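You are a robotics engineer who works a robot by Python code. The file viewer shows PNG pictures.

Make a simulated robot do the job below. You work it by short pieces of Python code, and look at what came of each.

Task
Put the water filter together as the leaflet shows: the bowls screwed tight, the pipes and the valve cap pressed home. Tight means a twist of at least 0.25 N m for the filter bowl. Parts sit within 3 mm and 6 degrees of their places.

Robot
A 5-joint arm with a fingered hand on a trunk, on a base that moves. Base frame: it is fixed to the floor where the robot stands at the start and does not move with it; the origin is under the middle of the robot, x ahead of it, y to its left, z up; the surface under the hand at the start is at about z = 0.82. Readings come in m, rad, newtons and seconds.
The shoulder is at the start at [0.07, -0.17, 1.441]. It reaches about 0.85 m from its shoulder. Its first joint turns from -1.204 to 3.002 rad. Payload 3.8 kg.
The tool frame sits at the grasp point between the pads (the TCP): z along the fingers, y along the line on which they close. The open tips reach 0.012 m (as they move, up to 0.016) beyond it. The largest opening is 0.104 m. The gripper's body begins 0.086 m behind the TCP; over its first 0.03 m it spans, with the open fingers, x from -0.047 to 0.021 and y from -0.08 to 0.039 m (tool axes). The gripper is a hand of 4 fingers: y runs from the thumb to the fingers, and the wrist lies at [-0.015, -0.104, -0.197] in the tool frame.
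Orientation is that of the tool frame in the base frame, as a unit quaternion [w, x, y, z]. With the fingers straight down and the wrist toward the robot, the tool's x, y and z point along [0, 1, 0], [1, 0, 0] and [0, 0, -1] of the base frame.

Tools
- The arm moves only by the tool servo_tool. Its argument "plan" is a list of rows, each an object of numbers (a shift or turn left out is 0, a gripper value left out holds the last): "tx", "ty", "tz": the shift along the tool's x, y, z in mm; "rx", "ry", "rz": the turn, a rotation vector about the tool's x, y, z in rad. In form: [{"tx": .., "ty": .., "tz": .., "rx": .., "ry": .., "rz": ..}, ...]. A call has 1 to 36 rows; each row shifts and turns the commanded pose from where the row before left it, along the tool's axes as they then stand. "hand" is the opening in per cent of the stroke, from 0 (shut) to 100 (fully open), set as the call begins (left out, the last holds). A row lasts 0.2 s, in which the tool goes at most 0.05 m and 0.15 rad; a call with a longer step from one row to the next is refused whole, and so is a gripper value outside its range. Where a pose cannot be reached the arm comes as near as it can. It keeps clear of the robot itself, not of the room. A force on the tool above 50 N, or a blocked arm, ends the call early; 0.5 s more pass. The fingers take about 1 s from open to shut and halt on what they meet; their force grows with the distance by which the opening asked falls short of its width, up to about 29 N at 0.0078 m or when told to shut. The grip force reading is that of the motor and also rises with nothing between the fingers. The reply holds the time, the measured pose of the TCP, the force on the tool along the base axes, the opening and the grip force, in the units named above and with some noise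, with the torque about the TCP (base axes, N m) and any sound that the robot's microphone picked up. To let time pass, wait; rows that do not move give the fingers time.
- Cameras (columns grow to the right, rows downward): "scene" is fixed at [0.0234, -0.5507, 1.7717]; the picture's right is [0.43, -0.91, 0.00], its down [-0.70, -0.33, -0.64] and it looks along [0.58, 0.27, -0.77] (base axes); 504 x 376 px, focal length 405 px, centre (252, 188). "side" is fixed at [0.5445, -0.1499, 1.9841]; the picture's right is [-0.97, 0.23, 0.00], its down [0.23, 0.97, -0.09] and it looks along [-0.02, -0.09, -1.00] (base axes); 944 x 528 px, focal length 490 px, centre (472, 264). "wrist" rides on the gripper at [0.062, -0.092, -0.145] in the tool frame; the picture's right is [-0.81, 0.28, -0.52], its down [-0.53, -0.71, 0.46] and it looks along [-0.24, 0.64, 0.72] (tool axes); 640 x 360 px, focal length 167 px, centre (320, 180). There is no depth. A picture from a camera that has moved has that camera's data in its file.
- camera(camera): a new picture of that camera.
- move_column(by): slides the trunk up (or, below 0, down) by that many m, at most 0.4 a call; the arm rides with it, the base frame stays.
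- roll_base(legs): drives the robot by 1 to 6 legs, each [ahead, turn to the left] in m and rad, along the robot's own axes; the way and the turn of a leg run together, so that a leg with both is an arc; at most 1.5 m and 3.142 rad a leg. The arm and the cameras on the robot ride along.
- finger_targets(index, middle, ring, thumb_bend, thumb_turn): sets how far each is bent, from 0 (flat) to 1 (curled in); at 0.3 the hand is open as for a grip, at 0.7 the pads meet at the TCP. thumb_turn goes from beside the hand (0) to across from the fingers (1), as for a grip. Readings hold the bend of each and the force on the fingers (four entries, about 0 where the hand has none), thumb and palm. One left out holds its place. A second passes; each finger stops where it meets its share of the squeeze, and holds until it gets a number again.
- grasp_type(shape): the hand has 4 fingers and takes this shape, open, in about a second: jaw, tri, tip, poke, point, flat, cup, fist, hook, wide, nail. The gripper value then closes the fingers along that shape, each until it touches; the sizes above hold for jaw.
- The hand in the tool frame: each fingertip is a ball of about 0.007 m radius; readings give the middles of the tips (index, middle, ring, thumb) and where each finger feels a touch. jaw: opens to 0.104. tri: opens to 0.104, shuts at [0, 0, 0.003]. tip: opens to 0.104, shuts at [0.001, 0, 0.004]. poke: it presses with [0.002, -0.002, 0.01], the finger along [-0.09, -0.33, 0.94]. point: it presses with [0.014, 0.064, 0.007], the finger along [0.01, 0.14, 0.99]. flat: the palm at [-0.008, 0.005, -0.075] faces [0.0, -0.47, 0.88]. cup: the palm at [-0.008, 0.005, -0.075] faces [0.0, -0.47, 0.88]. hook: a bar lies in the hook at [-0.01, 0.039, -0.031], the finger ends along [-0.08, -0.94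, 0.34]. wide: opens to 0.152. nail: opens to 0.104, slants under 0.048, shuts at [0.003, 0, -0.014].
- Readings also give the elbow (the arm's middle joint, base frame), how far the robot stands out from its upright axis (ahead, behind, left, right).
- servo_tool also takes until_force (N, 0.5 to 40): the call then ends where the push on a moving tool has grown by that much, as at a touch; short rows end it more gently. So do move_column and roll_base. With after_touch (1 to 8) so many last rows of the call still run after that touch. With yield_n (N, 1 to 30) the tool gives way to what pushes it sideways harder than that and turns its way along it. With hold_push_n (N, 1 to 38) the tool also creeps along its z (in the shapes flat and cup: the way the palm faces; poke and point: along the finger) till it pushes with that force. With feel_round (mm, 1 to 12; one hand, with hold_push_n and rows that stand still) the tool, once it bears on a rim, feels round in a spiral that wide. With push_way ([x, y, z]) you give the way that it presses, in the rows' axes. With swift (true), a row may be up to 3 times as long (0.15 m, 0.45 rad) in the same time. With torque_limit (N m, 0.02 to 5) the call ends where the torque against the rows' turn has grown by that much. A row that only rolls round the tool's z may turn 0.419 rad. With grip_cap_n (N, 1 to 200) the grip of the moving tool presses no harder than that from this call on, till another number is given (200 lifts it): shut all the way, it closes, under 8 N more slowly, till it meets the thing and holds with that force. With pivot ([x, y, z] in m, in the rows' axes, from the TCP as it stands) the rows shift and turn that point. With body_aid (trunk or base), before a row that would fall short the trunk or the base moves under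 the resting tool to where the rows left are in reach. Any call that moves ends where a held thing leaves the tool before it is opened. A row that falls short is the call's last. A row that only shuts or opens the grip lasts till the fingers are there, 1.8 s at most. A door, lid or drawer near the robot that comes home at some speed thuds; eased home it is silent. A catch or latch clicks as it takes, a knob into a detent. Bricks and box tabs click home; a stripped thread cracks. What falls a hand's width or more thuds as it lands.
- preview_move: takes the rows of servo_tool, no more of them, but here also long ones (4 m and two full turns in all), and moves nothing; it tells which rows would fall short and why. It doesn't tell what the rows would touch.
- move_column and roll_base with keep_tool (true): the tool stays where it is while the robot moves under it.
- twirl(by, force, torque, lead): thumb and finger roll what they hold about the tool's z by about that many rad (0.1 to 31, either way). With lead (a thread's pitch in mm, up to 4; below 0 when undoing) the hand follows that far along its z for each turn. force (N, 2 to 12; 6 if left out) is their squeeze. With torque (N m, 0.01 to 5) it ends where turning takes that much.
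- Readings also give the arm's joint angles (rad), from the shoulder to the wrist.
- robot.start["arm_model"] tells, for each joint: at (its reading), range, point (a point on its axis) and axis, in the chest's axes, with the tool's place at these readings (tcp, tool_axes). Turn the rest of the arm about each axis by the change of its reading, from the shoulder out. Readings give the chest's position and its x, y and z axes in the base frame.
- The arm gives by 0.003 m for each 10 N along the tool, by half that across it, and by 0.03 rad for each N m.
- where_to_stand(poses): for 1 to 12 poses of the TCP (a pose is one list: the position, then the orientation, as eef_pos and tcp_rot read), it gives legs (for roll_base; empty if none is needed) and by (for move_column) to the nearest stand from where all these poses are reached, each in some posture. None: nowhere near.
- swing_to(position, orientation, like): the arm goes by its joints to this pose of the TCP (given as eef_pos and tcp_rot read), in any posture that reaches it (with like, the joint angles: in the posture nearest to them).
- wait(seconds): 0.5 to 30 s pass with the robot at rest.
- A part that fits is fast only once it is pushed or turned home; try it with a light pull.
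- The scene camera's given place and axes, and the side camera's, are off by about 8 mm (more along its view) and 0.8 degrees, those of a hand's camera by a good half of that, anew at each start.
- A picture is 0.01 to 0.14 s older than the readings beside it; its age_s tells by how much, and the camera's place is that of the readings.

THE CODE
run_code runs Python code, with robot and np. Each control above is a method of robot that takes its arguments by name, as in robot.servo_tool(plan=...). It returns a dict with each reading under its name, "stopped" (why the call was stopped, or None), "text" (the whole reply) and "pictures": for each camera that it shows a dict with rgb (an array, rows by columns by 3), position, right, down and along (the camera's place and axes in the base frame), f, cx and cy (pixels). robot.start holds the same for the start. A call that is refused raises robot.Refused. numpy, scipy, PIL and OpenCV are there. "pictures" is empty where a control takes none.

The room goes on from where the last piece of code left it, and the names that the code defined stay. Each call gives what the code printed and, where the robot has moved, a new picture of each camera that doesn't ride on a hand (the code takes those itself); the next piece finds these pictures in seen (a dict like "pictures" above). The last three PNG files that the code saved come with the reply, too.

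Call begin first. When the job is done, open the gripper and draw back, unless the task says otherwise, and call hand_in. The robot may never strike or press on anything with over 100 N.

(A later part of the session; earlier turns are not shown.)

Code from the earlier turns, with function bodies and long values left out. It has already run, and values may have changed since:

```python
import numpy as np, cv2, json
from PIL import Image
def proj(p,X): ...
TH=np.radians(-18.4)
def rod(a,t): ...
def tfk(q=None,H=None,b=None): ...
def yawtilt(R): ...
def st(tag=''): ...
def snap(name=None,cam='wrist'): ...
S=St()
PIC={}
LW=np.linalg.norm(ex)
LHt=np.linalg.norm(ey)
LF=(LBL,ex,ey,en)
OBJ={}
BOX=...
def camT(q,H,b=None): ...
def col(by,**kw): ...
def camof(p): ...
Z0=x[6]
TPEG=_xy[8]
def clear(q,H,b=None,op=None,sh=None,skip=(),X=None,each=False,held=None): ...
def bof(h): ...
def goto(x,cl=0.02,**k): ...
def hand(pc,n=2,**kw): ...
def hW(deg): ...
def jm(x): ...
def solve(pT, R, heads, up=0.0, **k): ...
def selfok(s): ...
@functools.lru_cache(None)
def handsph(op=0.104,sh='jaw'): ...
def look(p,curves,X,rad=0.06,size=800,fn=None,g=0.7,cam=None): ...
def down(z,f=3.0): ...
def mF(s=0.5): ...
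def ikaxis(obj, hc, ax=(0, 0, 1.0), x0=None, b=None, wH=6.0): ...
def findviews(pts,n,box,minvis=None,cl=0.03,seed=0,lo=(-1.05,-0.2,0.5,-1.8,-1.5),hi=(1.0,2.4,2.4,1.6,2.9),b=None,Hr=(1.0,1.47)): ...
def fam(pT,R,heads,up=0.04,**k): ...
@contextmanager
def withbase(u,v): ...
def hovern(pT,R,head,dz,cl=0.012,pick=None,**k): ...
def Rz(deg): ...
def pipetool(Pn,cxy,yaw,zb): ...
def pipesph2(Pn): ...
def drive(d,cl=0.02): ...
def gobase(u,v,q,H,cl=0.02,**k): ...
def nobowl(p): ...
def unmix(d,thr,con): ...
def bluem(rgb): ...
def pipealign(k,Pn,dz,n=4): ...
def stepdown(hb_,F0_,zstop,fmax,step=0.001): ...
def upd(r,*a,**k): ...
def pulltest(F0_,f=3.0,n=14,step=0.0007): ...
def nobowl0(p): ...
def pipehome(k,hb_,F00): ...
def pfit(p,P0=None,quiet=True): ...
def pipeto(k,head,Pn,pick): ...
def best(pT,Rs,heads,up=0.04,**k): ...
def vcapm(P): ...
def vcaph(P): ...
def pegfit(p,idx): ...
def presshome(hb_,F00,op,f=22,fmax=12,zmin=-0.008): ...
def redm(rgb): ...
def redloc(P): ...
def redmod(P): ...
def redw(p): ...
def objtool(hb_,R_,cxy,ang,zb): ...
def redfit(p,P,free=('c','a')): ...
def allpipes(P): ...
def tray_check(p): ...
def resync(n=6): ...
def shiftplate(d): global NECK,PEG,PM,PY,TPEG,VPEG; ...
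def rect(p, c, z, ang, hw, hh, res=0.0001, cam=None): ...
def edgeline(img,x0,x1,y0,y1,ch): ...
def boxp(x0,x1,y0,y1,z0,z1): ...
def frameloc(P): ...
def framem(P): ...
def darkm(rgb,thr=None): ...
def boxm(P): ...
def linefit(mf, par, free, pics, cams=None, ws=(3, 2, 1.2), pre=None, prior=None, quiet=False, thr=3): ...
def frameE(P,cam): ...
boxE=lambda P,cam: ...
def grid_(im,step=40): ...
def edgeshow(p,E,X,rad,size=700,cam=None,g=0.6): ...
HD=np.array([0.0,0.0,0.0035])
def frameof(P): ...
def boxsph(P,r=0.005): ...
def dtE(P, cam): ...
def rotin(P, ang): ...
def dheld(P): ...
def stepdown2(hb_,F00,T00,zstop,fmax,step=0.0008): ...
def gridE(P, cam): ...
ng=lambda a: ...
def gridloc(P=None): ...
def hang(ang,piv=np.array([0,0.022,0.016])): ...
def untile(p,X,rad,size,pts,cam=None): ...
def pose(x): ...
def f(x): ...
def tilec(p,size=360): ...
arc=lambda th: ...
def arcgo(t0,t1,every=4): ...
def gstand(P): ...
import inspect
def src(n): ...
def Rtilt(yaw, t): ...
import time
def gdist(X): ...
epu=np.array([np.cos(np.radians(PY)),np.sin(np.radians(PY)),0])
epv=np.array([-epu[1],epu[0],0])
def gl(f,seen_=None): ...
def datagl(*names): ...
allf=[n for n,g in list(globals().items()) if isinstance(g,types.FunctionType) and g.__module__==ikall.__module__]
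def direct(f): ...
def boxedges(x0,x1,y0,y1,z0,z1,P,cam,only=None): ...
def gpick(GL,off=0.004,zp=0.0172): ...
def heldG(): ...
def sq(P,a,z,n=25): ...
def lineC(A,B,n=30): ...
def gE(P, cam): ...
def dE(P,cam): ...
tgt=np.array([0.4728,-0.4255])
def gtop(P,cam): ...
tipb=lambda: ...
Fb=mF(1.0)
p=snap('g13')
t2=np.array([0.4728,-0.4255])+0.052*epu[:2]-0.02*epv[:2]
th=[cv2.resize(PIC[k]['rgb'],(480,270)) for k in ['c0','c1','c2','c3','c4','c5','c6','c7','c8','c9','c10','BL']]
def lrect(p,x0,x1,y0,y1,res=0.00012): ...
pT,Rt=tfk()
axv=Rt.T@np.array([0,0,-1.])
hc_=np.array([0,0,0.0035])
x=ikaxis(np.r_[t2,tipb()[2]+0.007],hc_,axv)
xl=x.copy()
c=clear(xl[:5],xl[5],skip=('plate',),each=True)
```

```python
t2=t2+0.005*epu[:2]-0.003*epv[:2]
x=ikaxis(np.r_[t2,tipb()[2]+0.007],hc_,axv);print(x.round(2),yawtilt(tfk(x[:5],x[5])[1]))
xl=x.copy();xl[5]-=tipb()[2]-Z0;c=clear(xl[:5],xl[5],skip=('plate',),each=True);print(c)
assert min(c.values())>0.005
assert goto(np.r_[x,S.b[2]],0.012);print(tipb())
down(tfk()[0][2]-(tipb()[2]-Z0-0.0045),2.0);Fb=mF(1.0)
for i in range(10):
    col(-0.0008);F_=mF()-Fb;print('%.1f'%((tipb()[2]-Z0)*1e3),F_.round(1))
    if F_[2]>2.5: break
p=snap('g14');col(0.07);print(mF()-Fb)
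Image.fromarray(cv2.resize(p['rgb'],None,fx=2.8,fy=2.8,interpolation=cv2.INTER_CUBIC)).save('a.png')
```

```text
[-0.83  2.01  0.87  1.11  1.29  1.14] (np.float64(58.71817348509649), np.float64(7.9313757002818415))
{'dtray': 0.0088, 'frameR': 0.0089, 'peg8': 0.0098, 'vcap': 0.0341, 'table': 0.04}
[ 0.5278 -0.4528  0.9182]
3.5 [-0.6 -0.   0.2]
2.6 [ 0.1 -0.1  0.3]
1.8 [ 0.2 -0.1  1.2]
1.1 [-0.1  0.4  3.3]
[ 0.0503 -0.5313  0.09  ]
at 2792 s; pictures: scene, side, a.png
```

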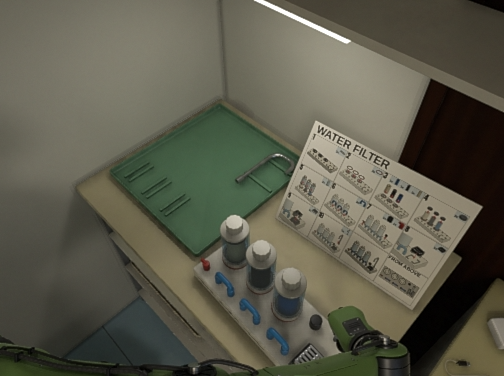

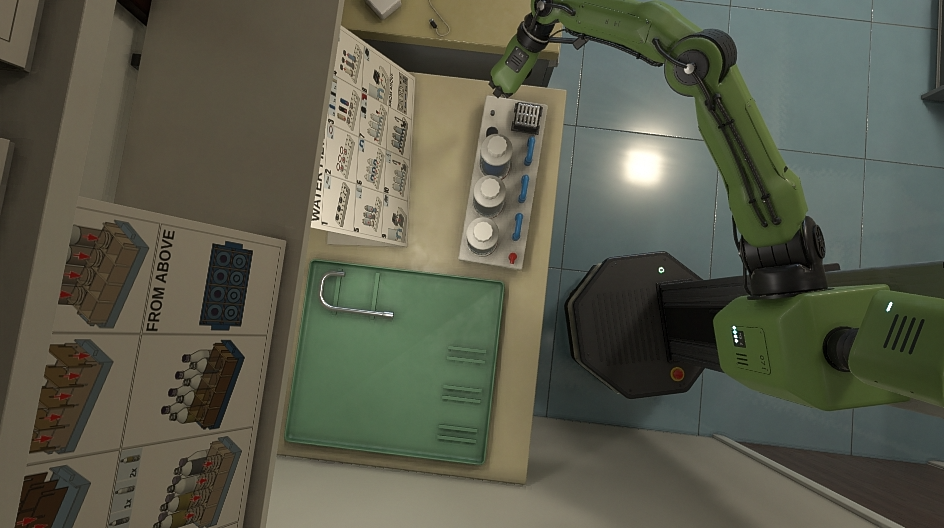

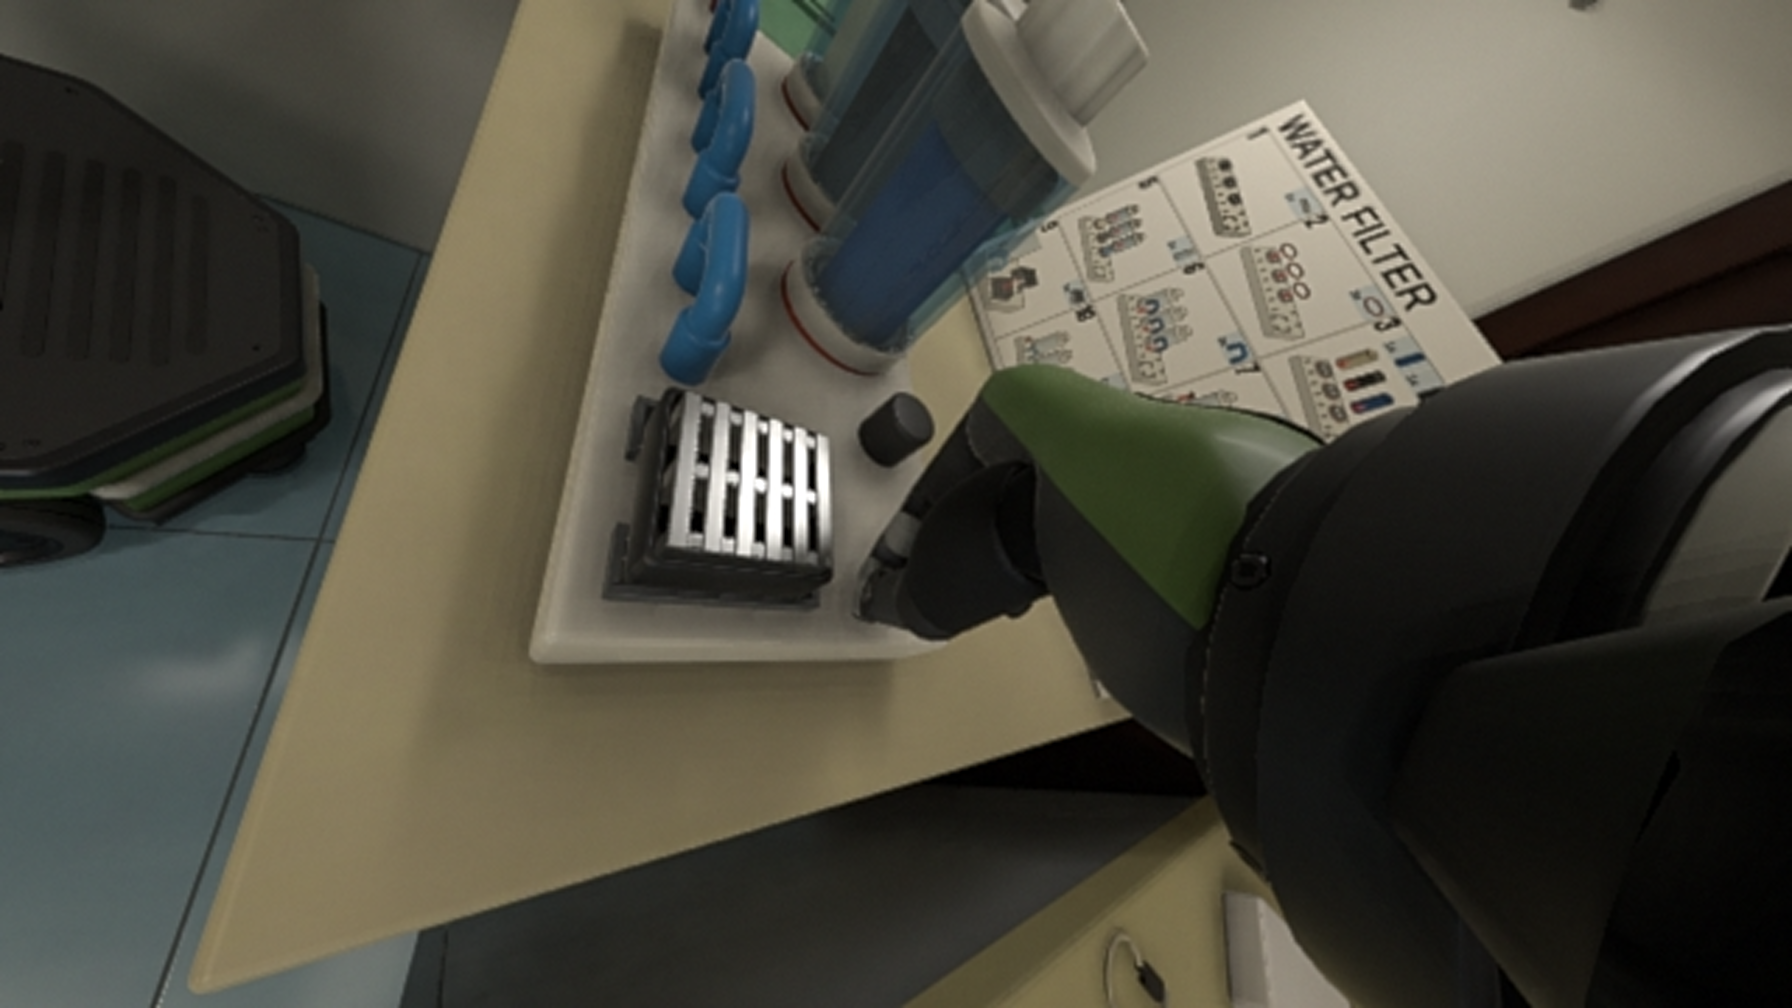

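```python
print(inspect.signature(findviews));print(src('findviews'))
BOX['dtray']=([0.4407,-0.457,0.8],[0.5037,-0.394,0.889])
```

```text
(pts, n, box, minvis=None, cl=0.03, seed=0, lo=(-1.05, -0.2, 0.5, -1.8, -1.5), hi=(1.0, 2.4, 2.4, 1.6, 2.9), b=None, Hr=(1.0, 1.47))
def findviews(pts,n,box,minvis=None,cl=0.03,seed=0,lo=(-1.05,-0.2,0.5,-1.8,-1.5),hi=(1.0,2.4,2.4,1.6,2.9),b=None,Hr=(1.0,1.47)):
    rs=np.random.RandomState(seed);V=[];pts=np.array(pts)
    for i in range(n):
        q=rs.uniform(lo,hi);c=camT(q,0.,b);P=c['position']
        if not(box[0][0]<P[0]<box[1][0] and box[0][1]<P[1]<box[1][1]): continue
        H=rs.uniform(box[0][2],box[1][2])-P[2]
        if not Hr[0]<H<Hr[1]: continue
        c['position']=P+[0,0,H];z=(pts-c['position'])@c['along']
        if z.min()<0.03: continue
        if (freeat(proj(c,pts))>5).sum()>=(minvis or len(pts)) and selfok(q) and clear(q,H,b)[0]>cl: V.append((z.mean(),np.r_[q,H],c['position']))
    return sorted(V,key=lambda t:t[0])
at 2792 s; pictures: none, as the robot has not moved
```

```python
pts=np.array([[*(tgt+d),Z0+z] for d in ([-0.033,-0.033],[-0.033,0.033],[0.03,0.03],[0.03,-0.03]) for z in (0,0.028)])
t0=time.time();V=findviews(pts,150000,((0.33,-0.55,0.885),(0.42,-0.33,0.93)),cl=0.025);print(len(V),time.time()-t0)
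for v_ in sorted(V,key=lambda v:np.linalg.norm(v[2]-np.r_[tgt,Z0+0.02]))[:12]:
    c_=camT(v_[1][:5],v_[1][5],None);print(round(v_[0],3),v_[1].round(2),v_[2].round(3),proj(c_,np.r_[tgt,Z0+0.015]).round(0),clear(v_[1][:5],v_[1][5]),tfk(v_[1][:5],v_[1][5])[0].round(2))
```

```text
37 61.43168330192566
0.09 [-0.86  1.77  1.7  -1.04  1.44  1.2 ] [ 0.392 -0.382  0.926] [244. 123.] (0.0364, 'dtray') [ 0.49 -0.54  0.9 ]
0.093 [-0.56  1.77  1.88 -1.18  0.65  1.12] [ 0.401 -0.359  0.919] [233. 162.] (0.0308, 'pp2:0') [ 0.53 -0.49  0.94]
0.09 [-0.22  1.02  1.22  0.46 -0.28  1.3 ] [ 0.379 -0.451  0.921] [221. 159.] (0.0332, 'b2') [ 0.56 -0.43  0.94]
0.093 [-0.04  0.82  0.83  0.87 -0.14  1.34] [ 0.368 -0.435  0.89 ] [243. 208.] (0.0365, 'dtray') [ 0.54 -0.43  0.94]
0.087 [-0.13  0.99  1.01  0.78  0.19  1.29] [ 0.375 -0.446  0.915] [210. 217.] (0.0472, 'dtray') [ 0.55 -0.43  0.94]
0.101 [-0.26  1.05  1.31  0.24  0.01  1.29] [ 0.37  -0.425  0.919] [250. 199.] (0.0271, 'dtray') [ 0.55 -0.43  0.91]
0.088 [-0.64  1.45  1.93 -1.68  2.31  1.16] [ 0.403 -0.351  0.928] [180. 182.] (0.0253, 'pp2:2') [ 0.41 -0.52  0.86]
0.094 [ 0.    1.52  2.   -1.57 -0.07  1.01] [ 0.395 -0.351  0.922] [232.  97.] (0.0377, 'pp2:0') [ 0.49 -0.5   0.97]
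0.114 [-0.36  1.47  1.89 -1.21  0.65  1.15] [ 0.397 -0.342  0.924] [254. 181.] (0.0292, 'dtray') [ 0.51 -0.49  0.92]
0.107 [-0.18  1.08  1.01  0.55  0.4   1.26] [ 0.365 -0.476  0.906] [248. 128.] (0.0341, 'plate') [ 0.55 -0.5   0.9 ]
0.108 [-0.4   1.46  1.92 -1.53  0.57  1.14] [ 0.377 -0.355  0.912] [284.  95.] (0.0399, 'dtray') [ 0.44 -0.52  0.92]
0.1 [-0.95  1.75  1.94 -1.73  2.29  1.17] [ 0.388 -0.34   0.911] [198. 156.] (0.0342, 'plate') [ 0.42 -0.52  0.9 ]
at 2792 s; pictures: none, as the robot has not moved
```

```python
Vs=sorted(V,key=lambda v:np.linalg.norm(v[2]-np.r_[tgt,Z0+0.02]));x=Vs[3][1]
print(goto(np.r_[x,S.b[2]],0.022));st();p=snap('g15')
def vrect(p,c,ex,hw,z0,z1,res=0.00008,g=0.55):
    xs=np.arange(-hw,hw,res);zs=np.arange(z1,z0,-res);X=np.r_[c,0]+xs[None,:,None]*ex+zs[:,None,None]*np.array([0,0,1.])
    uv=proj(camof(p),X.reshape(-1,3)).reshape(len(zs),len(xs),2).astype(np.float32);im=cv2.remap(p['rgb'],uv[...,0],uv[...,1],cv2.INTER_CUBIC)
    im=(255*(im/255.)**g).astype(np.uint8).copy()
    for z in np.arange(np.ceil((z0-Z0)/0.005)*0.005,z1-Z0,0.005):
        y=int((z1-Z0-z)/res);cv2.line(im,(0,y),(25,y),(255,0,0),1);cv2.line(im,(im.shape[1]-25,y),(im.shape[1],y),(255,0,0),1);cv2.putText(im,'%.0f'%(z*1e3),(28,y+5),0,0.5,(255,0,0),1)
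    return im
Image.fromarray(vrect(p,tgt-0.027*epu[:2],-epv,0.06,Z0-0.012,Z0+0.05)).save('a.png')
Image.fromarray(cv2.resize(p['rgb'],None,fx=2.8,fy=2.8,interpolation=cv2.INTER_CUBIC)).save('b.png')
```

```text
True
 t=2804 T [ 0.5442 -0.4266  0.9366] read [ 0.5434 -0.4268  0.9368] yaw 66.1 tilt 72.2 q [-0.0412  0.8215  0.8329  0.8714 -0.1359] H 1.3428 F [-0.2, -0.6, 0.5] open 0.0002 grip 4.1 stop None ["joints allow a turn about the tool's z of: [0.0, 0.0]"]
at 2804 s; pictures: scene, side, a.png, b.png
```

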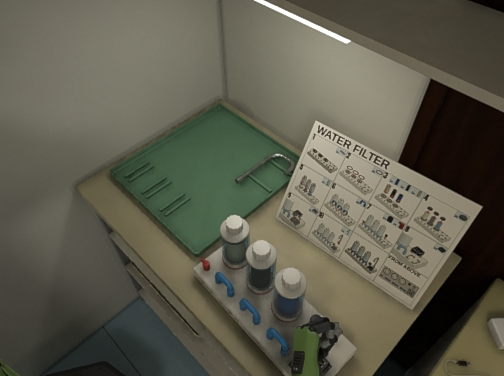

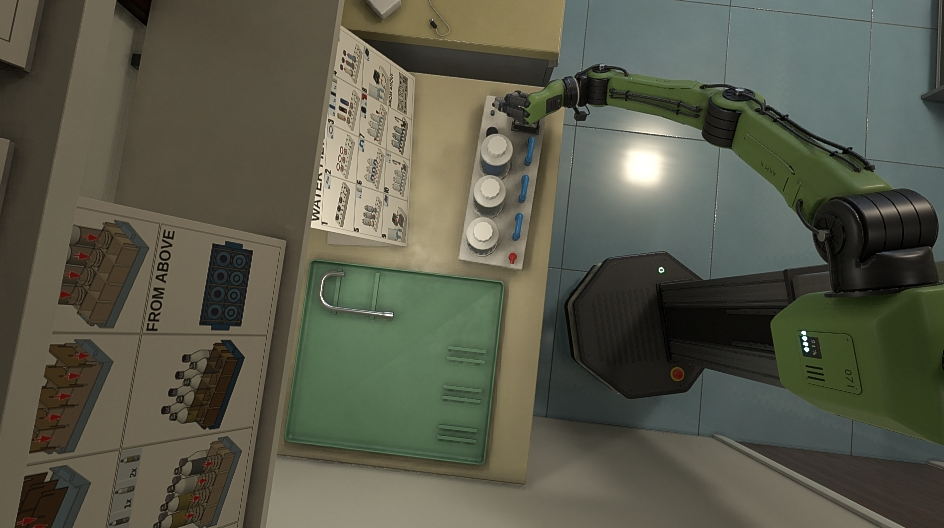

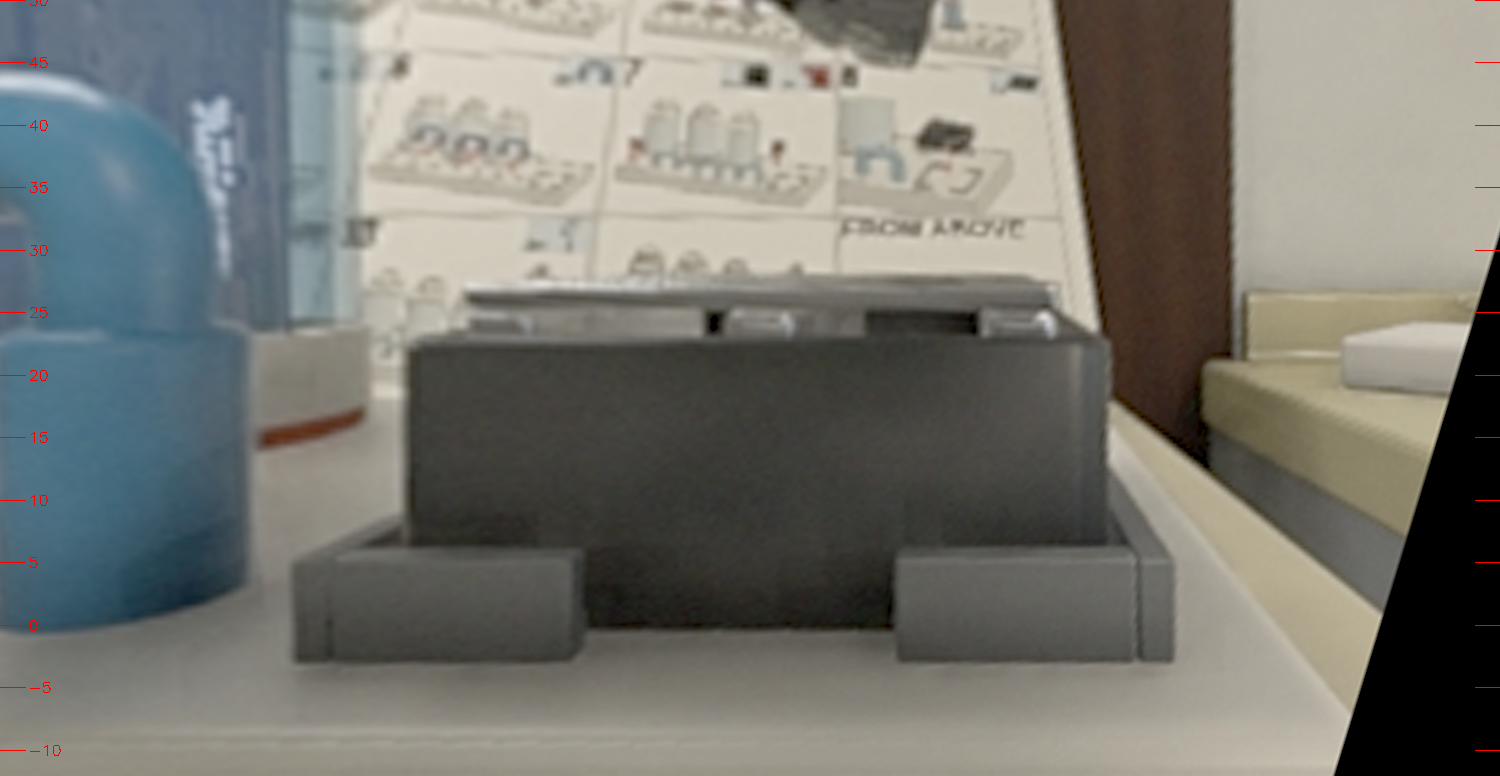

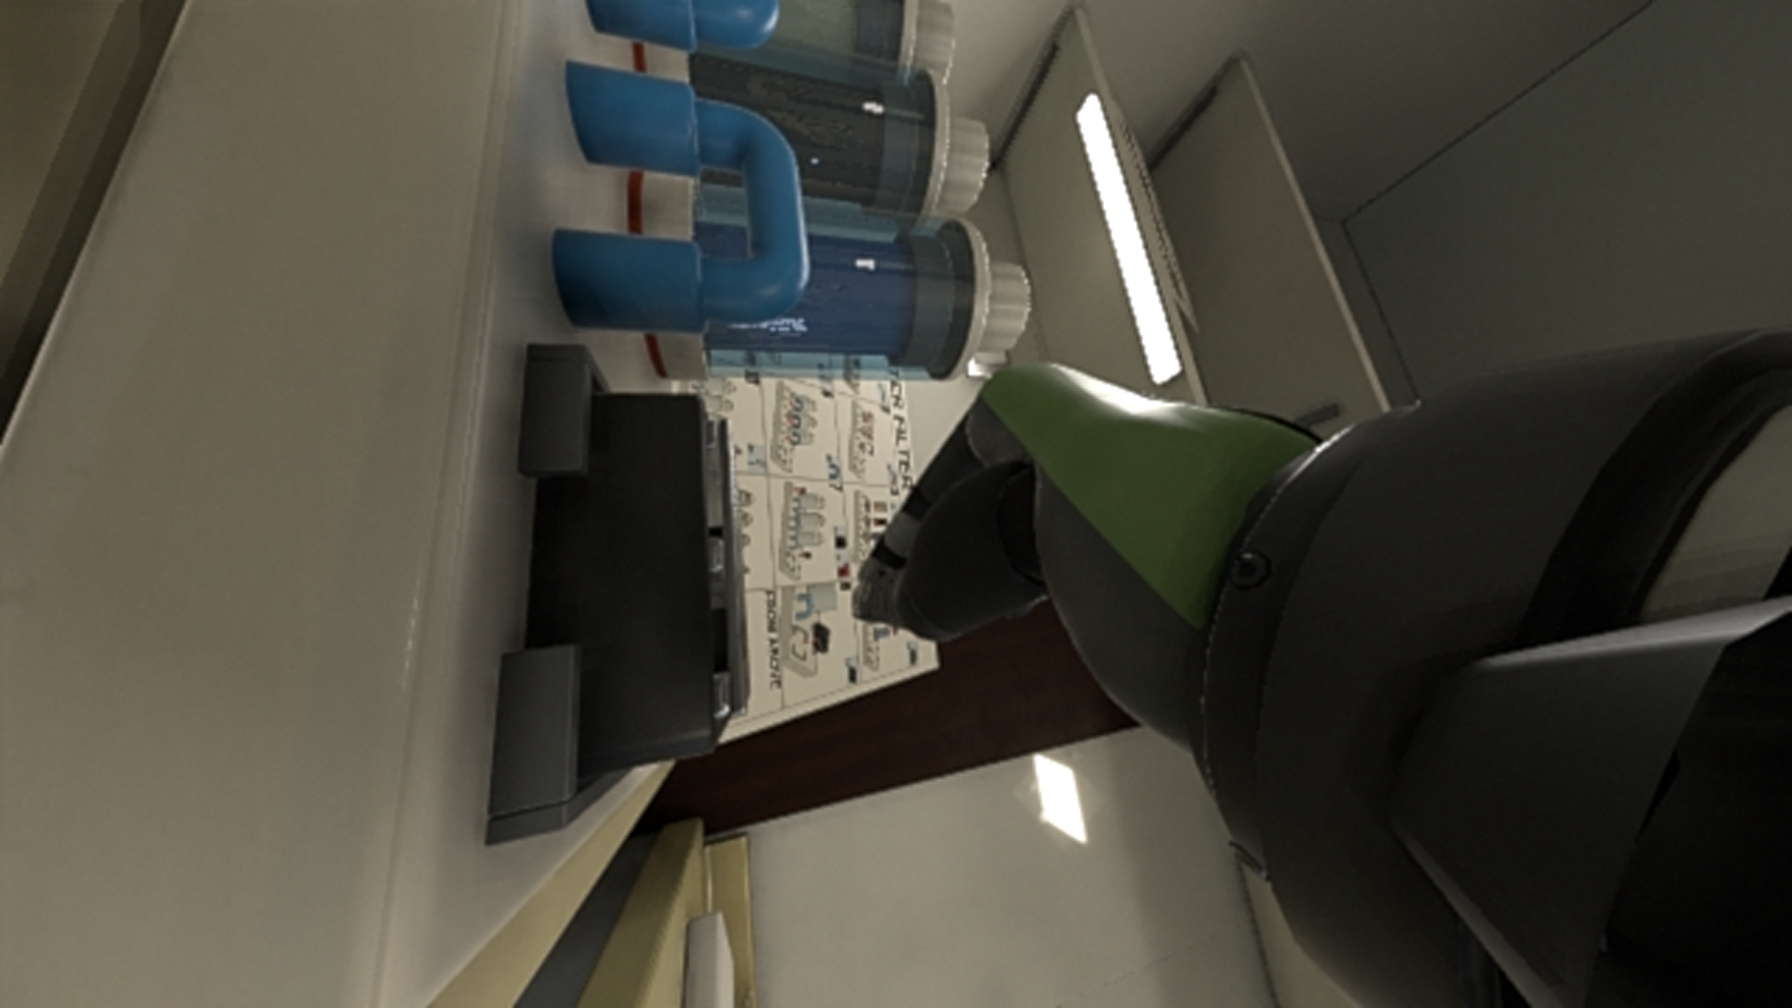

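```python
col(0.05)
print([ (k,np.round(OBJ[k],3).tolist()) for k in OBJ if k.startswith('tap')][:3])
for n in ('wallB','wallL','shelf','table','table2','plate'): print(n,np.round(BOX[n][0],3),np.round(BOX[n][1],3))
print(TPEG)
ps=snap('sA','side')
im=rect(ps,(0.83,0.02),0.84,0,0.11,0.07,0.00015);im2=rect(PIC['s2'],(0.83,0.02),0.84,0,0.11,0.07,0.00015)
def gridov(im,c,hw,hh,res):
    im=im.copy()
    for u in np.arange(np.ceil((c[0]-hw)/0.02)*0.02,c[0]+hw,0.02):
        x=int((u-c[0]+hw)/res);cv2.line(im,(x,0),(x,12),(255,0,0),1);cv2.putText(im,'%.2f'%u,(x+2,26),0,0.5,(255,0,0),1)
    for v in np.arange(np.ceil((c[1]-hh)/0.02)*0.02,c[1]+hh,0.02):
        y=int((c[1]+hh-v)/res);cv2.line(im,(0,y),(12,y),(255,0,0),1);cv2.putText(im,'%.2f'%v,(14,y+4),0,0.5,(255,0,0),1)
    return im
Image.fromarray(gridov(im,(0.83,0.02),0.11,0.07,0.00015)).save('a.png')
print(handsph(0.012,'tri').round(3))
```

```text
[('tap:0', [0.742, 0.061, 0.008, 0.82, 0.848]), ('tap:1', [0.754, 0.061, 0.008, 0.82, 0.848]), ('tap:2', [0.765, 0.061, 0.008, 0.82, 0.848])]
wallB [ 1. -2.  0.] [2 2 3]
wallL [-2.    0.42  0.  ] [2 1 3]
shelf [ 0.74 -2.    1.38] [1.2 2.  1.9]
table [ 0.38 -0.54  0.  ] [1.02 0.43 0.82]
table2 [ 0.38 -1.6   0.  ] [ 1.   -0.6   0.95]
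plate [ 0.425 -0.475  0.8  ] [ 0.605 -0.065  0.86 ]
[ 0.5534 -0.4325]
[[ 0.008  0.013  0.004  0.007]
 [ 0.008  0.016 -0.002  0.007]
 [ 0.008  0.018 -0.008  0.008]
 [ 0.008  0.021 -0.014  0.008]
 [ 0.008  0.023 -0.023  0.008]
 [ 0.008  0.025 -0.033  0.009]
 [ 0.008  0.028 -0.042  0.01 ]
 [ 0.008  0.028 -0.053  0.01 ]
 [ 0.008  0.029 -0.064  0.01 ]
 [ 0.008  0.029 -0.074  0.011]
 [ 0.008  0.03  -0.085  0.011]
 [-0.009  0.013  0.004  0.007]
 [-0.009  0.018 -0.001  0.007]
 [-0.009  0.022 -0.006  0.008]
 [-0.009  0.027 -0.011  0.008]
 [-0.01   0.03  -0.021  0.008]
 [-0.01   0.034 -0.03   0.009]
 [-0.01   0.037 -0.04   0.01 ]
 [-0.011  0.035 -0.051  0.01 ]
 [-0.011  0.034 -0.062  0.01 ]
 [-0.012  0.032 -0.074  0.011]
 [-0.012  0.03  -0.085  0.011]
 [-0.026 -0.005 -0.057  0.007]
 [-0.028  0.    -0.041  0.008]
 [-0.03   0.01  -0.041  0.008]
 [-0.031  0.019 -0.042  0.009]
 [-0.033  0.029 -0.042  0.01 ]
 [-0.033  0.029 -0.056  0.01 ]
 [-0.033  0.03  -0.071  0.01 ]
 [-0.033  0.03  -0.085  0.011]
 [ 0.    -0.014  0.003  0.007]
 [ 0.    -0.016 -0.003  0.007]
 [ 0.    -0.019 -0.008  0.008]
 [ 0.    -0.021 -0.014  0.008]
 [ 0.    -0.024 -0.02   0.008]
 [ 0.    -0.027 -0.029  0.009]
 [ 0.    -0.03  -0.038  0.01 ]
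 [ 0.    -0.032 -0.048  0.01 ]
 [ 0.    -0.036 -0.057  0.011]
 [ 0.    -0.03  -0.069  0.015]
 [-0.003 -0.032 -0.09   0.016]
 [-0.028  0.02  -0.093  0.02 ]
 [-0.027  0.004 -0.101  0.022]
 [-0.027 -0.012 -0.109  0.023]
 [-0.026 -0.029 -0.117  0.024]
 [-0.025 -0.045 -0.125  0.026]
 [ 0.002  0.02  -0.093  0.02 ]
 [ 0.001  0.004 -0.101  0.022]
 [ 0.    -0.012 -0.109  0.023]
 [-0.001 -0.029 -0.117  0.024]
 [-0.001 -0.045 -0.125  0.026]
 [-0.015 -0.07  -0.152  0.038]
 [-0.015 -0.087 -0.174  0.045]
 [-0.015 -0.104 -0.197  0.052]
 [ 0.064 -0.097 -0.152  0.025]
 [ 0.045 -0.11  -0.175  0.02 ]
 [ 0.02  -0.08  -0.165  0.02 ]]
at 2808 s; pictures: scene, side, a.png
```

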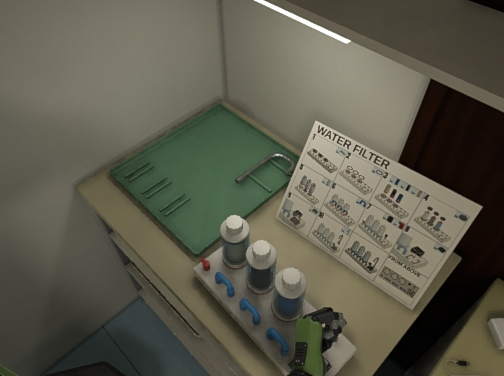

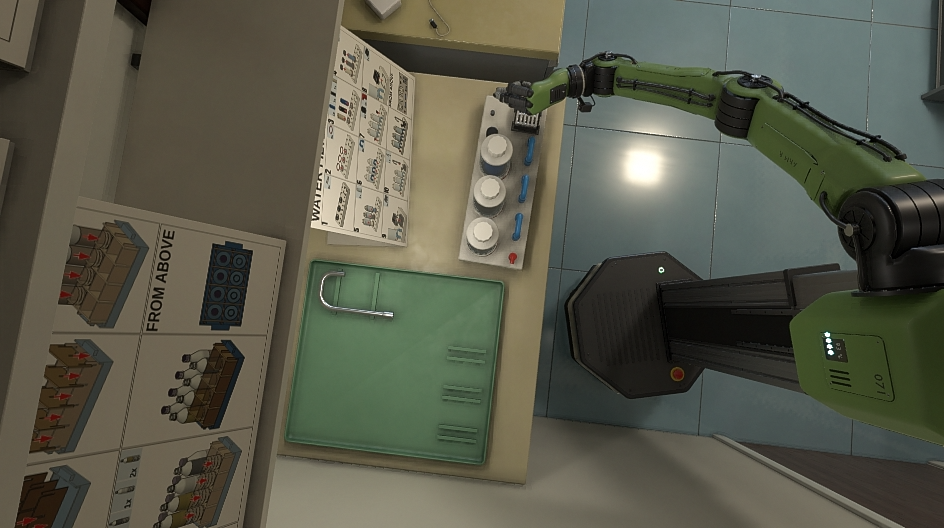

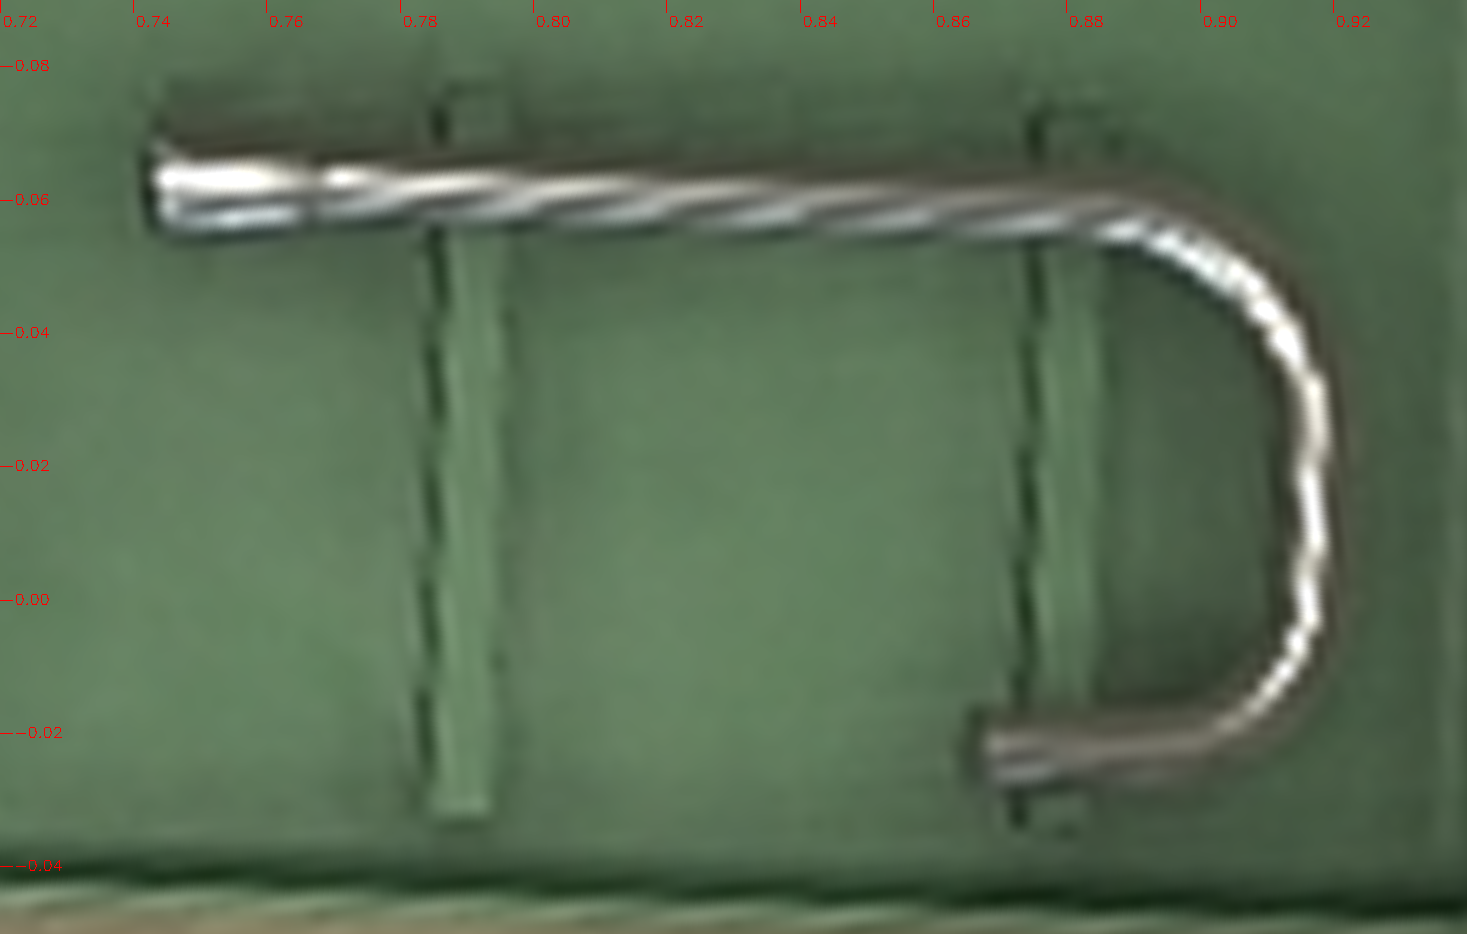

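```python
TAP=dict(Ls=0.024,rs=0.008,r=0.006,top=0.175,R1=0.036,R2=0.025,w=0.083,end=0.125)
def tapline(T_=None,ds=0.006):
    T_=T_ or TAP;P=[[a_,0,0] for a_ in np.arange(0,T_['top']-T_['R1'],ds)]
    for t in np.linspace(0,np.pi/2,10): P.append([T_['top']-T_['R1']+T_['R1']*np.sin(t),-(T_['R1']-T_['R1']*np.cos(t)),0])
    for y in np.linspace(T_['R1'],T_['w']-T_['R2'],5)[1:-1]: P.append([T_['top'],-y,0])
    for t in np.linspace(0,np.pi/2,8): P.append([T_['top']-T_['R2']+T_['R2']*np.cos(t),-(T_['w']-T_['R2']+T_['R2']*np.sin(t)),0])
    for a_ in np.linspace(T_['top']-T_['R2'],T_['end'],5)[1:]: P.append([a_,-T_['w'],0])
    return np.array(P)
def tapsph():
    P=tapline();return np.c_[P,np.where((P[:,0]<TAP['Ls'])&(P[:,1]>-0.01),TAP['rs'],TAP['r'])]
def tgrasp(d,tau,phi,dep=0.0):
    R=rod(np.array([1.,0,0]),np.radians(phi))@Rtilt(90,-tau);return np.array([d,0,0])-R@(HD-[0,0,dep]),R
def theld(g):
    X=tapsph();return np.c_[(X[:,:3]-g[0])@g[1],X[:,3]]
RTF=np.c_[[0,0,1.],epu,epv];pTF=np.r_[TPEG,Z0]
def selfc(g,sh='tri',op=0.012):
    Hs_=handsph(op,sh);Hs_=Hs_[Hs_[:,2]<-0.018];X=theld(g);return (np.linalg.norm(Hs_[:,None,:3]-X[None,:,:3],axis=2)-Hs_[:,None,3]-X[None,:,3]).min()
res=[]
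for tau in (20,30,40,50):
  for phi in (-15,0,15):
    for d in (0.11,0.125):
      g=tgrasp(d,tau,phi);R=RTF@g[1];pp=pTF+RTF@g[0];best_=[]
      for bu in (-0.06,0.0,0.05):
        with withbase(bu,0.03):
          for c,nm,s in solve(pp,R,range(-20,85,6),0.05,op=0.03,sh='tri',skip=('peg8',)):
            best_.append((round(min(c,0.025)+min(jm(s),0.3)*0.05,4),c,nm,bu,round(np.degrees(s[6]-TH)),s[:6].round(2).tolist()))
      best_.sort(reverse=True);print(tau,phi,d,'self %.3f'%selfc(g),len(best_),best_[:1])
```

```text
20 -15 0.11 self 0.018 16 [(-0.008, -0.023, 'b2k', -0.06, 52, [-0.52, 1.02, 1.0, -1.32, 0.91, 1.41])]
20 -15 0.125 self 0.018 17 [(-0.0062, -0.0212, 'b1', 0.05, 46, [-0.8, 1.04, 1.47, -1.57, 1.11, 1.43])]
20 0 0.11 self 0.018 25 [(-0.0101, -0.0251, 'b2k', 0.05, 22, [-0.71, 1.49, 2.04, -1.7, 0.89, 1.26])]
20 0 0.125 self 0.018 25 [(0.0031, -0.0119, 'b2k', 0.0, 28, [-0.69, 1.42, 1.84, -1.59, 0.87, 1.3])]
20 15 0.11 self 0.018 23 [(0.0022, -0.0128, 'b2k', 0.0, 10, [0.03, 1.2, 2.13, -1.48, -0.04, 1.12])]
20 15 0.125 self 0.017 29 [(0.0048, -0.0102, 'b2k', 0.05, 10, [-0.83, 1.91, 2.17, -1.51, 1.07, 1.23])]
30 -15 0.11 self 0.012 15 [(-0.0018, -0.0168, 'b1', 0.05, 40, [-0.72, 1.06, 1.52, -1.47, 1.11, 1.43])]
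30 -15 0.125 self 0.015 15 [(0.0091, -0.0059, 'b1k', -0.06, 70, [1.03, 2.13, 0.88, -1.65, -0.74, 0.75])]
30 0 0.11 self 0.011 34 [(0.0087, -0.0063, 'b2k', 0.05, 22, [-0.69, 1.39, 1.97, -1.52, 0.93, 1.31])]
30 0 0.125 self 0.014 34 [(0.0222, 0.0072, 'b2k', 0.05, 22, [-0.69, 1.39, 1.97, -1.52, 0.93, 1.33])]
30 15 0.11 self 0.010 28 [(0.012, -0.003, 'b2k', 0.0, 10, [-0.08, 1.1, 2.02, -1.32, 0.08, 1.22])]
30 15 0.125 self 0.011 28 [(0.0224, 0.0074, 'b2k', 0.0, 16, [-0.55, 1.48, 1.98, -1.26, 0.71, 1.27])]
40 -15 0.11 self 0.004 22 [(0.0163, 0.0013, 'b1k', 0.05, 28, [-0.51, 1.07, 1.66, -1.44, 0.94, 1.41])]
40 -15 0.125 self 0.010 22 [(0.0242, 0.0092, 'b1k', 0.05, 28, [-0.51, 1.07, 1.66, -1.44, 0.94, 1.42])]
40 0 0.11 self 0.003 27 [(0.028, 0.013, 'b2k', 0.0, 34, [-0.77, 1.23, 1.58, -1.14, 1.14, 1.42])]
40 0 0.125 self 0.008 27 [(0.04, 0.0261, 'b2k', 0.05, 22, [-0.66, 1.28, 1.87, -1.31, 0.96, 1.38])]
40 15 0.11 self 0.002 30 [(0.0313, 0.0163, 'b2k', 0.05, 10, [-0.43, 1.23, 2.01, -1.14, 0.51, 1.31])]
40 15 0.125 self 0.006 30 [(0.04, 0.0278, 'b2k', 0.05, 10, [-0.43, 1.23, 2.01, -1.14, 0.51, 1.33])]
50 -15 0.11 self -0.003 20 [(0.0394, 0.0244, 'b2k', -0.06, 76, [1.31, 2.18, 0.87, -1.7, -0.68, 0.83])]
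50 -15 0.125 self 0.005 18 [(0.04, 0.0361, 'b2k', -0.06, 76, [1.31, 2.18, 0.87, -1.7, -0.68, 0.85])]
50 0 0.11 self -0.004 21 [(0.04, 0.0322, 'b2k', 0.05, 22, [-0.61, 1.15, 1.73, -1.08, 0.95, 1.42])]
50 0 0.125 self 0.004 17 [(0.04, 0.0447, 'b2k', 0.05, 16, [-0.38, 1.02, 1.76, -1.14, 0.65, 1.42])]
50 15 0.11 self -0.005 25 [(0.04, 0.0327, 'b2k', 0.0, -2, [0.2, 0.47, 1.44, -0.84, -0.36, 1.43])]
50 15 0.125 self 0.003 23 [(0.04, 0.0434, 'b2k', 0.0, 22, [-0.6, 1.21, 1.63, -0.78, 0.82, 1.43])]
at 2808 s; pictures: none, as the robot has not moved
```

```python
def tapW(p0_,psi): return np.array(p0_,float),Rz(psi)
def gpose(T_,g): return T_[0]+T_[1]@g[0],T_[1]@g[1]
TA=tapW([0.7425,0.0625,0.8395],-1.0)
tapk=tuple(k for k in OBJ if k.startswith('tap'))
with withbase(0.05,0.03):
    for tau in (0,-10,-20):
        g=tgrasp(0.113,tau,0);pp,R=gpose(TA,g);print('pick1 tau',tau);fam(pp,R,range(30,85,6),0.04,op=0.035,sh='tip',skip=('tap','floor','table'))
        for psi in (-90,-75):
            TB=tapW([0.603,0.29,0.8395],-90) if psi==-90 else tapW(np.r_[0.70,0.20,0.8325]-Rz(psi)@[0.125,0,0],psi)
            pp,R=gpose(TB,g);print('  put',psi);fam(pp,R,range(-20,85,6),0.04,op=0.035,sh='tip',skip=('tap','floor','table'))
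    g=tgrasp(0.125,40,0)
    for psi,TB in ((-90,tapW([0.603,0.29,0.8395],-90)),(-75,tapW(np.r_[0.70,0.20,0.8325]-Rz(-75)@[0.125,0,0],-75)),(-90.,tapW(np.r_[0.70,0.20,0.8325]-Rz(-90)@[0.125,0,0],-90))):
        pp,R=gpose(TB,g);print('pick2',psi,pp.round(3));fam(pp,R,range(-20,85,6),0.04,op=0.035,sh='tip',skip=('tap','floor','table'))
```

```text
pick1 tau 0
  put -90
   head 52 [ 0.16  0.51  2.14 -1.9   0.93  1.18] jm 0.11 -0.0264 plate
   head 58 [-0.1   0.59  1.98 -1.57  1.16  1.28] jm 0.44 0.0173 rail1
   head 64 [-0.24  0.65  1.84 -1.38  1.35  1.34] jm 0.63 0.0173 rail1
   head 70 [-0.36  0.7   1.73 -1.24  1.52  1.38] jm 0.77 0.0173 rail1
   head 76 [-0.46  0.73  1.63 -1.13  1.68  1.41] jm 0.69 0.0174 rail1
   head 82 [-0.55  0.75  1.55 -1.04  1.82  1.44] jm 0.60 0.0174 rail1
  put -75
   head 46 [ 0.32  0.32  1.44 -1.2   0.53  1.3 ] jm 0.73 0.0493 rail4
   head 52 [ 0.24  0.39  1.19 -0.91  0.65  1.39] jm 0.79 0.0494 rail4
pick1 tau -10
   head 60 [-0.83  2.07  0.19  1.58  1.58  0.88] jm 0.15 0.0037 leaf
   head 60 [-0.87  1.88  0.71  1.04  1.38  1.07] jm 0.28 0.0037 leaf
   head 66 [-0.9   1.73  0.65  1.03  1.31  1.12] jm 0.26 0.0037 leaf
   head 72 [ 2.25  1.29  0.19 -1.8  -1.63  0.89] jm 0.15 0.0036 leaf
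   head 72 [-0.91  1.59  0.53  1.08  1.25  1.15] jm 0.25 0.0036 leaf
   head 78 [ 2.23  1.42  0.29 -1.84 -1.68  0.92] jm 0.16 0.0036 leaf
   head 78 [-0.9   1.48  0.36  1.19  1.22  1.15] jm 0.25 0.0036 leaf
   head 84 [ 2.23  1.58  0.32 -1.81 -1.76  0.97] jm 0.20 0.0036 leaf
  put -90
   head 64 [-0.12  0.67  1.96 -1.72  1.18  1.28] jm 0.28 0.0174 rail1
   head 70 [-0.26  0.69  1.79 -1.51  1.36  1.35] jm 0.50 0.0174 rail1
   head 76 [-0.36  0.7   1.64 -1.35  1.5   1.4 ] jm 0.66 0.0174 rail1
   head 82 [-0.42  0.69  1.48 -1.21  1.62  1.44] jm 0.73 0.0175 rail1
  put -75
   head 52 [ 0.42  0.49  1.75 -1.71  0.49  1.16] jm 0.30 0.0069 rimF
   head 58 [ 0.18  0.55  1.54 -1.34  0.7   1.29] jm 0.67 0.0476 rail4
   head 64 [ 0.07  0.6   1.35 -1.12  0.85  1.37] jm 0.89 0.0477 rail4
   head 70 [-0.01  0.63  1.18 -0.94  0.98  1.42] jm 1.03 0.0478 rail4
pick1 tau -20
   head 48 [-0.69  2.32  0.55  1.28  1.57  0.82] jm 0.25 -0.0315 b0
   head 48 [-0.74  2.15  0.98  0.82  1.4   0.99] jm 0.41 0.0148 leaf
   head 54 [-0.76  2.26  0.18  1.55  1.59  0.78] jm 0.15 -0.0266 plate
   head 54 [-0.81  1.94  1.01  0.69  1.26  1.09] jm 0.34 0.0147 leaf
   head 60 [-0.84  1.77  0.96  0.67  1.17  1.15] jm 0.31 0.0147 leaf
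   head 66 [ 2.28  1.08  0.29 -1.85 -1.6   0.78] jm 0.16 -0.0257 rimF
   head 66 [-0.85  1.62  0.87  0.69  1.09  1.19] jm 0.30 0.0147 leaf
   head 72 [ 2.25  1.2   0.45 -1.93 -1.64  0.8 ] jm 0.08 -0.0299 rimF
   head 72 [-0.85  1.48  0.74  0.74  1.03  1.22] jm 0.31 0.0147 leaf
   head 78 [-0.83  1.35  0.58  0.83  0.98  1.24] jm 0.32 0.0147 leaf
   head 84 [-0.8   1.25  0.38  0.96  0.96  1.24] jm 0.34 0.0147 leaf
  put -90
   head 70 [-0.15  0.72  1.89 -1.83  1.18  1.29] jm 0.18 0.0175 rail1
   head 76 [-0.28  0.71  1.7  -1.61  1.34  1.36] jm 0.40 0.0175 rail1
   head 82 [-0.34  0.69  1.5  -1.43  1.46  1.42] jm 0.58 0.0175 rail1
  put -75
   head 64 [ 0.14  0.69  1.66 -1.58  0.71  1.24] jm 0.43 0.046 rail4
   head 70 [-0.01  0.71  1.47 -1.34  0.89  1.33] jm 0.66 0.046 rail4
   head 76 [-0.1   0.73  1.29 -1.16  1.03  1.39] jm 0.85 0.0461 rail4
   head 82 [-0.15  0.73  1.1  -1.    1.15  1.43] jm 1.00 0.0461 rail4
pick2 -90 [0.603 0.163 0.842]
   head 52 [-0.65  1.44  2.23 -0.82  2.51  1.17] jm 0.28 0.0006 b0k
pick2 -75 [0.701 0.198 0.835]
   head 52 [-0.65  1.84  1.82 -0.2   2.75  1.1 ] jm 0.25 0.0187 b0k
   head 58 [-0.66  1.56  1.73 -0.19  2.54  1.17] jm 0.47 0.0159 b0k
   head 64 [-0.63  1.29  1.57 -0.12  2.33  1.24] jm 0.52 0.0168 b0k
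   head 70 [-0.56  1.05  1.33  0.01  2.14  1.32] jm 0.59 0.0288 b0k
   head 76 [-0.44  0.86  0.97  0.22  2.    1.39] jm 0.71 0.0549 b0k
   head 82 [-0.3   0.76  0.56  0.47  1.93  1.44] jm 0.52 0.0595 rail1
pick2 -90.0 [0.7   0.198 0.835]
   head 40 [-0.65  2.49  1.95 -0.37 -2.85  1.  ] jm 0.08 0.0547 rail4
   head 58 [-0.69  1.61  1.89 -0.56  2.75  1.16] jm 0.25 0.0248 b0k
   head 64 [-0.55  1.15  1.68 -0.46  2.33  1.26] jm 0.60 0.0111 b0k
at 2808 s; pictures: none, as the robot has not moved
```

```python
BOX['rail6']=([0.783,-0.034,0.8],[0.798,0.078,0.8335]);BOX['rail7']=([0.872,-0.036,0.8],[0.887,0.075,0.8335])
TB=tapW(np.r_[0.725,0.20,0.8325]-Rz(-75)@[0.125,0,0],-75)
with withbase(0.05,0.03):
    for tau in (-25,-32):
        g=tgrasp(0.113,tau,0);pp,R=gpose(TA,g);print('pick1 tau',tau);fam(pp,R,range(58,85,6),0.04,op=0.035,sh='tip',skip=('tap','floor','table'))
        pp,R=gpose(TB,g);print('  put');fam(pp,R,range(58,85,6),0.04,op=0.035,sh='tip',skip=('tap','floor','table'))
    g=tgrasp(0.125,40,0);pp,R=gpose(TB,g);print('pick2');fam(pp,R,range(58,85,6),0.04,op=0.035,sh='tip',skip=('tap','floor','table'))
qd=np.array([-0.6,1.2,1.9,-0.9,1.0]);Hd=1.46
for bu in (-0.06,0.05):
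    with withbase(bu,0.03): print(clear(qd,Hd,bof(hW(0))),tfk(qd,Hd,bof(hW(0)))[0].round(3),selfok(qd))
```

```text
pick1 tau -25
   head 58 [-0.81  1.78  1.07  0.52  1.09  1.15] jm 0.35 0.0114 rail7
   head 64 [-0.81  1.61  0.98  0.54  1.    1.19] jm 0.34 0.0113 rail7
   head 70 [ 2.26  1.12  0.49 -1.93 -1.65  0.75] jm 0.08 -0.0575 rimF
   head 70 [-0.8   1.46  0.86  0.59  0.93  1.23] jm 0.35 0.0113 rail7
   head 76 [-0.78  1.33  0.7   0.67  0.87  1.26] jm 0.37 0.0113 rail7
   head 82 [-0.75  1.22  0.5   0.79  0.84  1.27] jm 0.40 0.0113 rail7
  put
   head 64 [ 0.29  0.74  1.68 -1.75  0.56  1.17] jm 0.26 0.0328 rimF
   head 70 [ 0.07  0.76  1.47 -1.45  0.79  1.29] jm 0.56 0.0686 rail4
   head 76 [-0.03  0.76  1.26 -1.24  0.94  1.36] jm 0.76 0.0686 rail4
   head 82 [-0.09  0.76  1.05 -1.06  1.05  1.41] jm 0.94 0.0686 rail4
pick1 tau -32
   head 58 [-0.75  1.7   1.18  0.34  0.94  1.17] jm 0.40 0.0114 rail7
   head 64 [-0.75  1.52  1.07  0.37  0.83  1.22] jm 0.41 0.0114 rail7
   head 70 [-0.72  1.36  0.92  0.44  0.74  1.26] jm 0.43 0.0114 rail7
   head 76 [-0.68  1.23  0.73  0.54  0.68  1.29] jm 0.47 0.0113 rail7
   head 82 [-0.63  1.12  0.49  0.69  0.63  1.31] jm 0.46 0.0113 rail7
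  put
   head 70 [ 0.16  0.83  1.63 -1.73  0.65  1.2 ] jm 0.27 0.0569 b0
   head 76 [-0.02  0.82  1.42 -1.48  0.85  1.3 ] jm 0.52 0.067 rail4
   head 82 [-0.1   0.81  1.2  -1.29  0.99  1.36] jm 0.72 0.0671 rail4
pick2
   head 58 [-0.66  1.62  1.65 -0.12  2.6   1.16] jm 0.40 0.0256 b0k
   head 64 [-0.64  1.37  1.52 -0.07  2.41  1.22] jm 0.51 0.0265 b0k
   head 70 [-0.58  1.14  1.31  0.05  2.24  1.29] jm 0.57 0.0343 b0k
   head 76 [-0.48  0.95  1.    0.22  2.1   1.36] jm 0.67 0.0534 b0k
   head 82 [-0.36  0.84  0.63  0.44  2.02  1.41] jm 0.60 0.0541 rail6
(0.1348, 'table2') [ 0.312 -0.499  1.035] True
(0.1209, 'table2') [ 0.422 -0.499  1.035] True
at 2808 s; pictures: none, as the robot has not moved
```

```python
hand(30,4,grip_cap_n=30)
print(gobase(0.05,0.03,qd,Hd));st()
g1=tgrasp(0.113,-28,0,-0.0005);pp,R=gpose(TA,g1)
ok=hovern(pp,R,72,0.06,cl=0.015,pick=lambda x:x[5]);print(ok);st()
p=snap('t10')
def tapcur(T_): 
    P=tapline();return [P@T_[1].T+T_[0]]
Image.fromarray(look(p,tapcur(TA),TA[0]+[0.09,-0.03,0],0.13,1100,g=0.7)).save('a.png')
```

```text
[0.0538 0.0302 0.    ]
 t=2824 T [ 0.4236 -0.5     1.0338] read [ 0.4233 -0.5009  1.034 ] yaw -12.4 tilt 28.4 q [-0.582   1.1731  1.8918 -0.9011  0.9656] H 1.4620 F [1.0, -0.7, 0.0] open 0.0287 grip 0.0 stop None 
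True
 t=2839 T [0.8539 0.0606 0.9027] read [0.8537 0.0604 0.9044] yaw 88.9 tilt 28.0 q [-0.7698  1.4154  0.9057  0.5051  0.8486] H 1.3065 F [0.3, -0.4, 0.0] open 0.0287 grip 0.1 stop None
at 2839 s; pictures: scene, side, a.png
```

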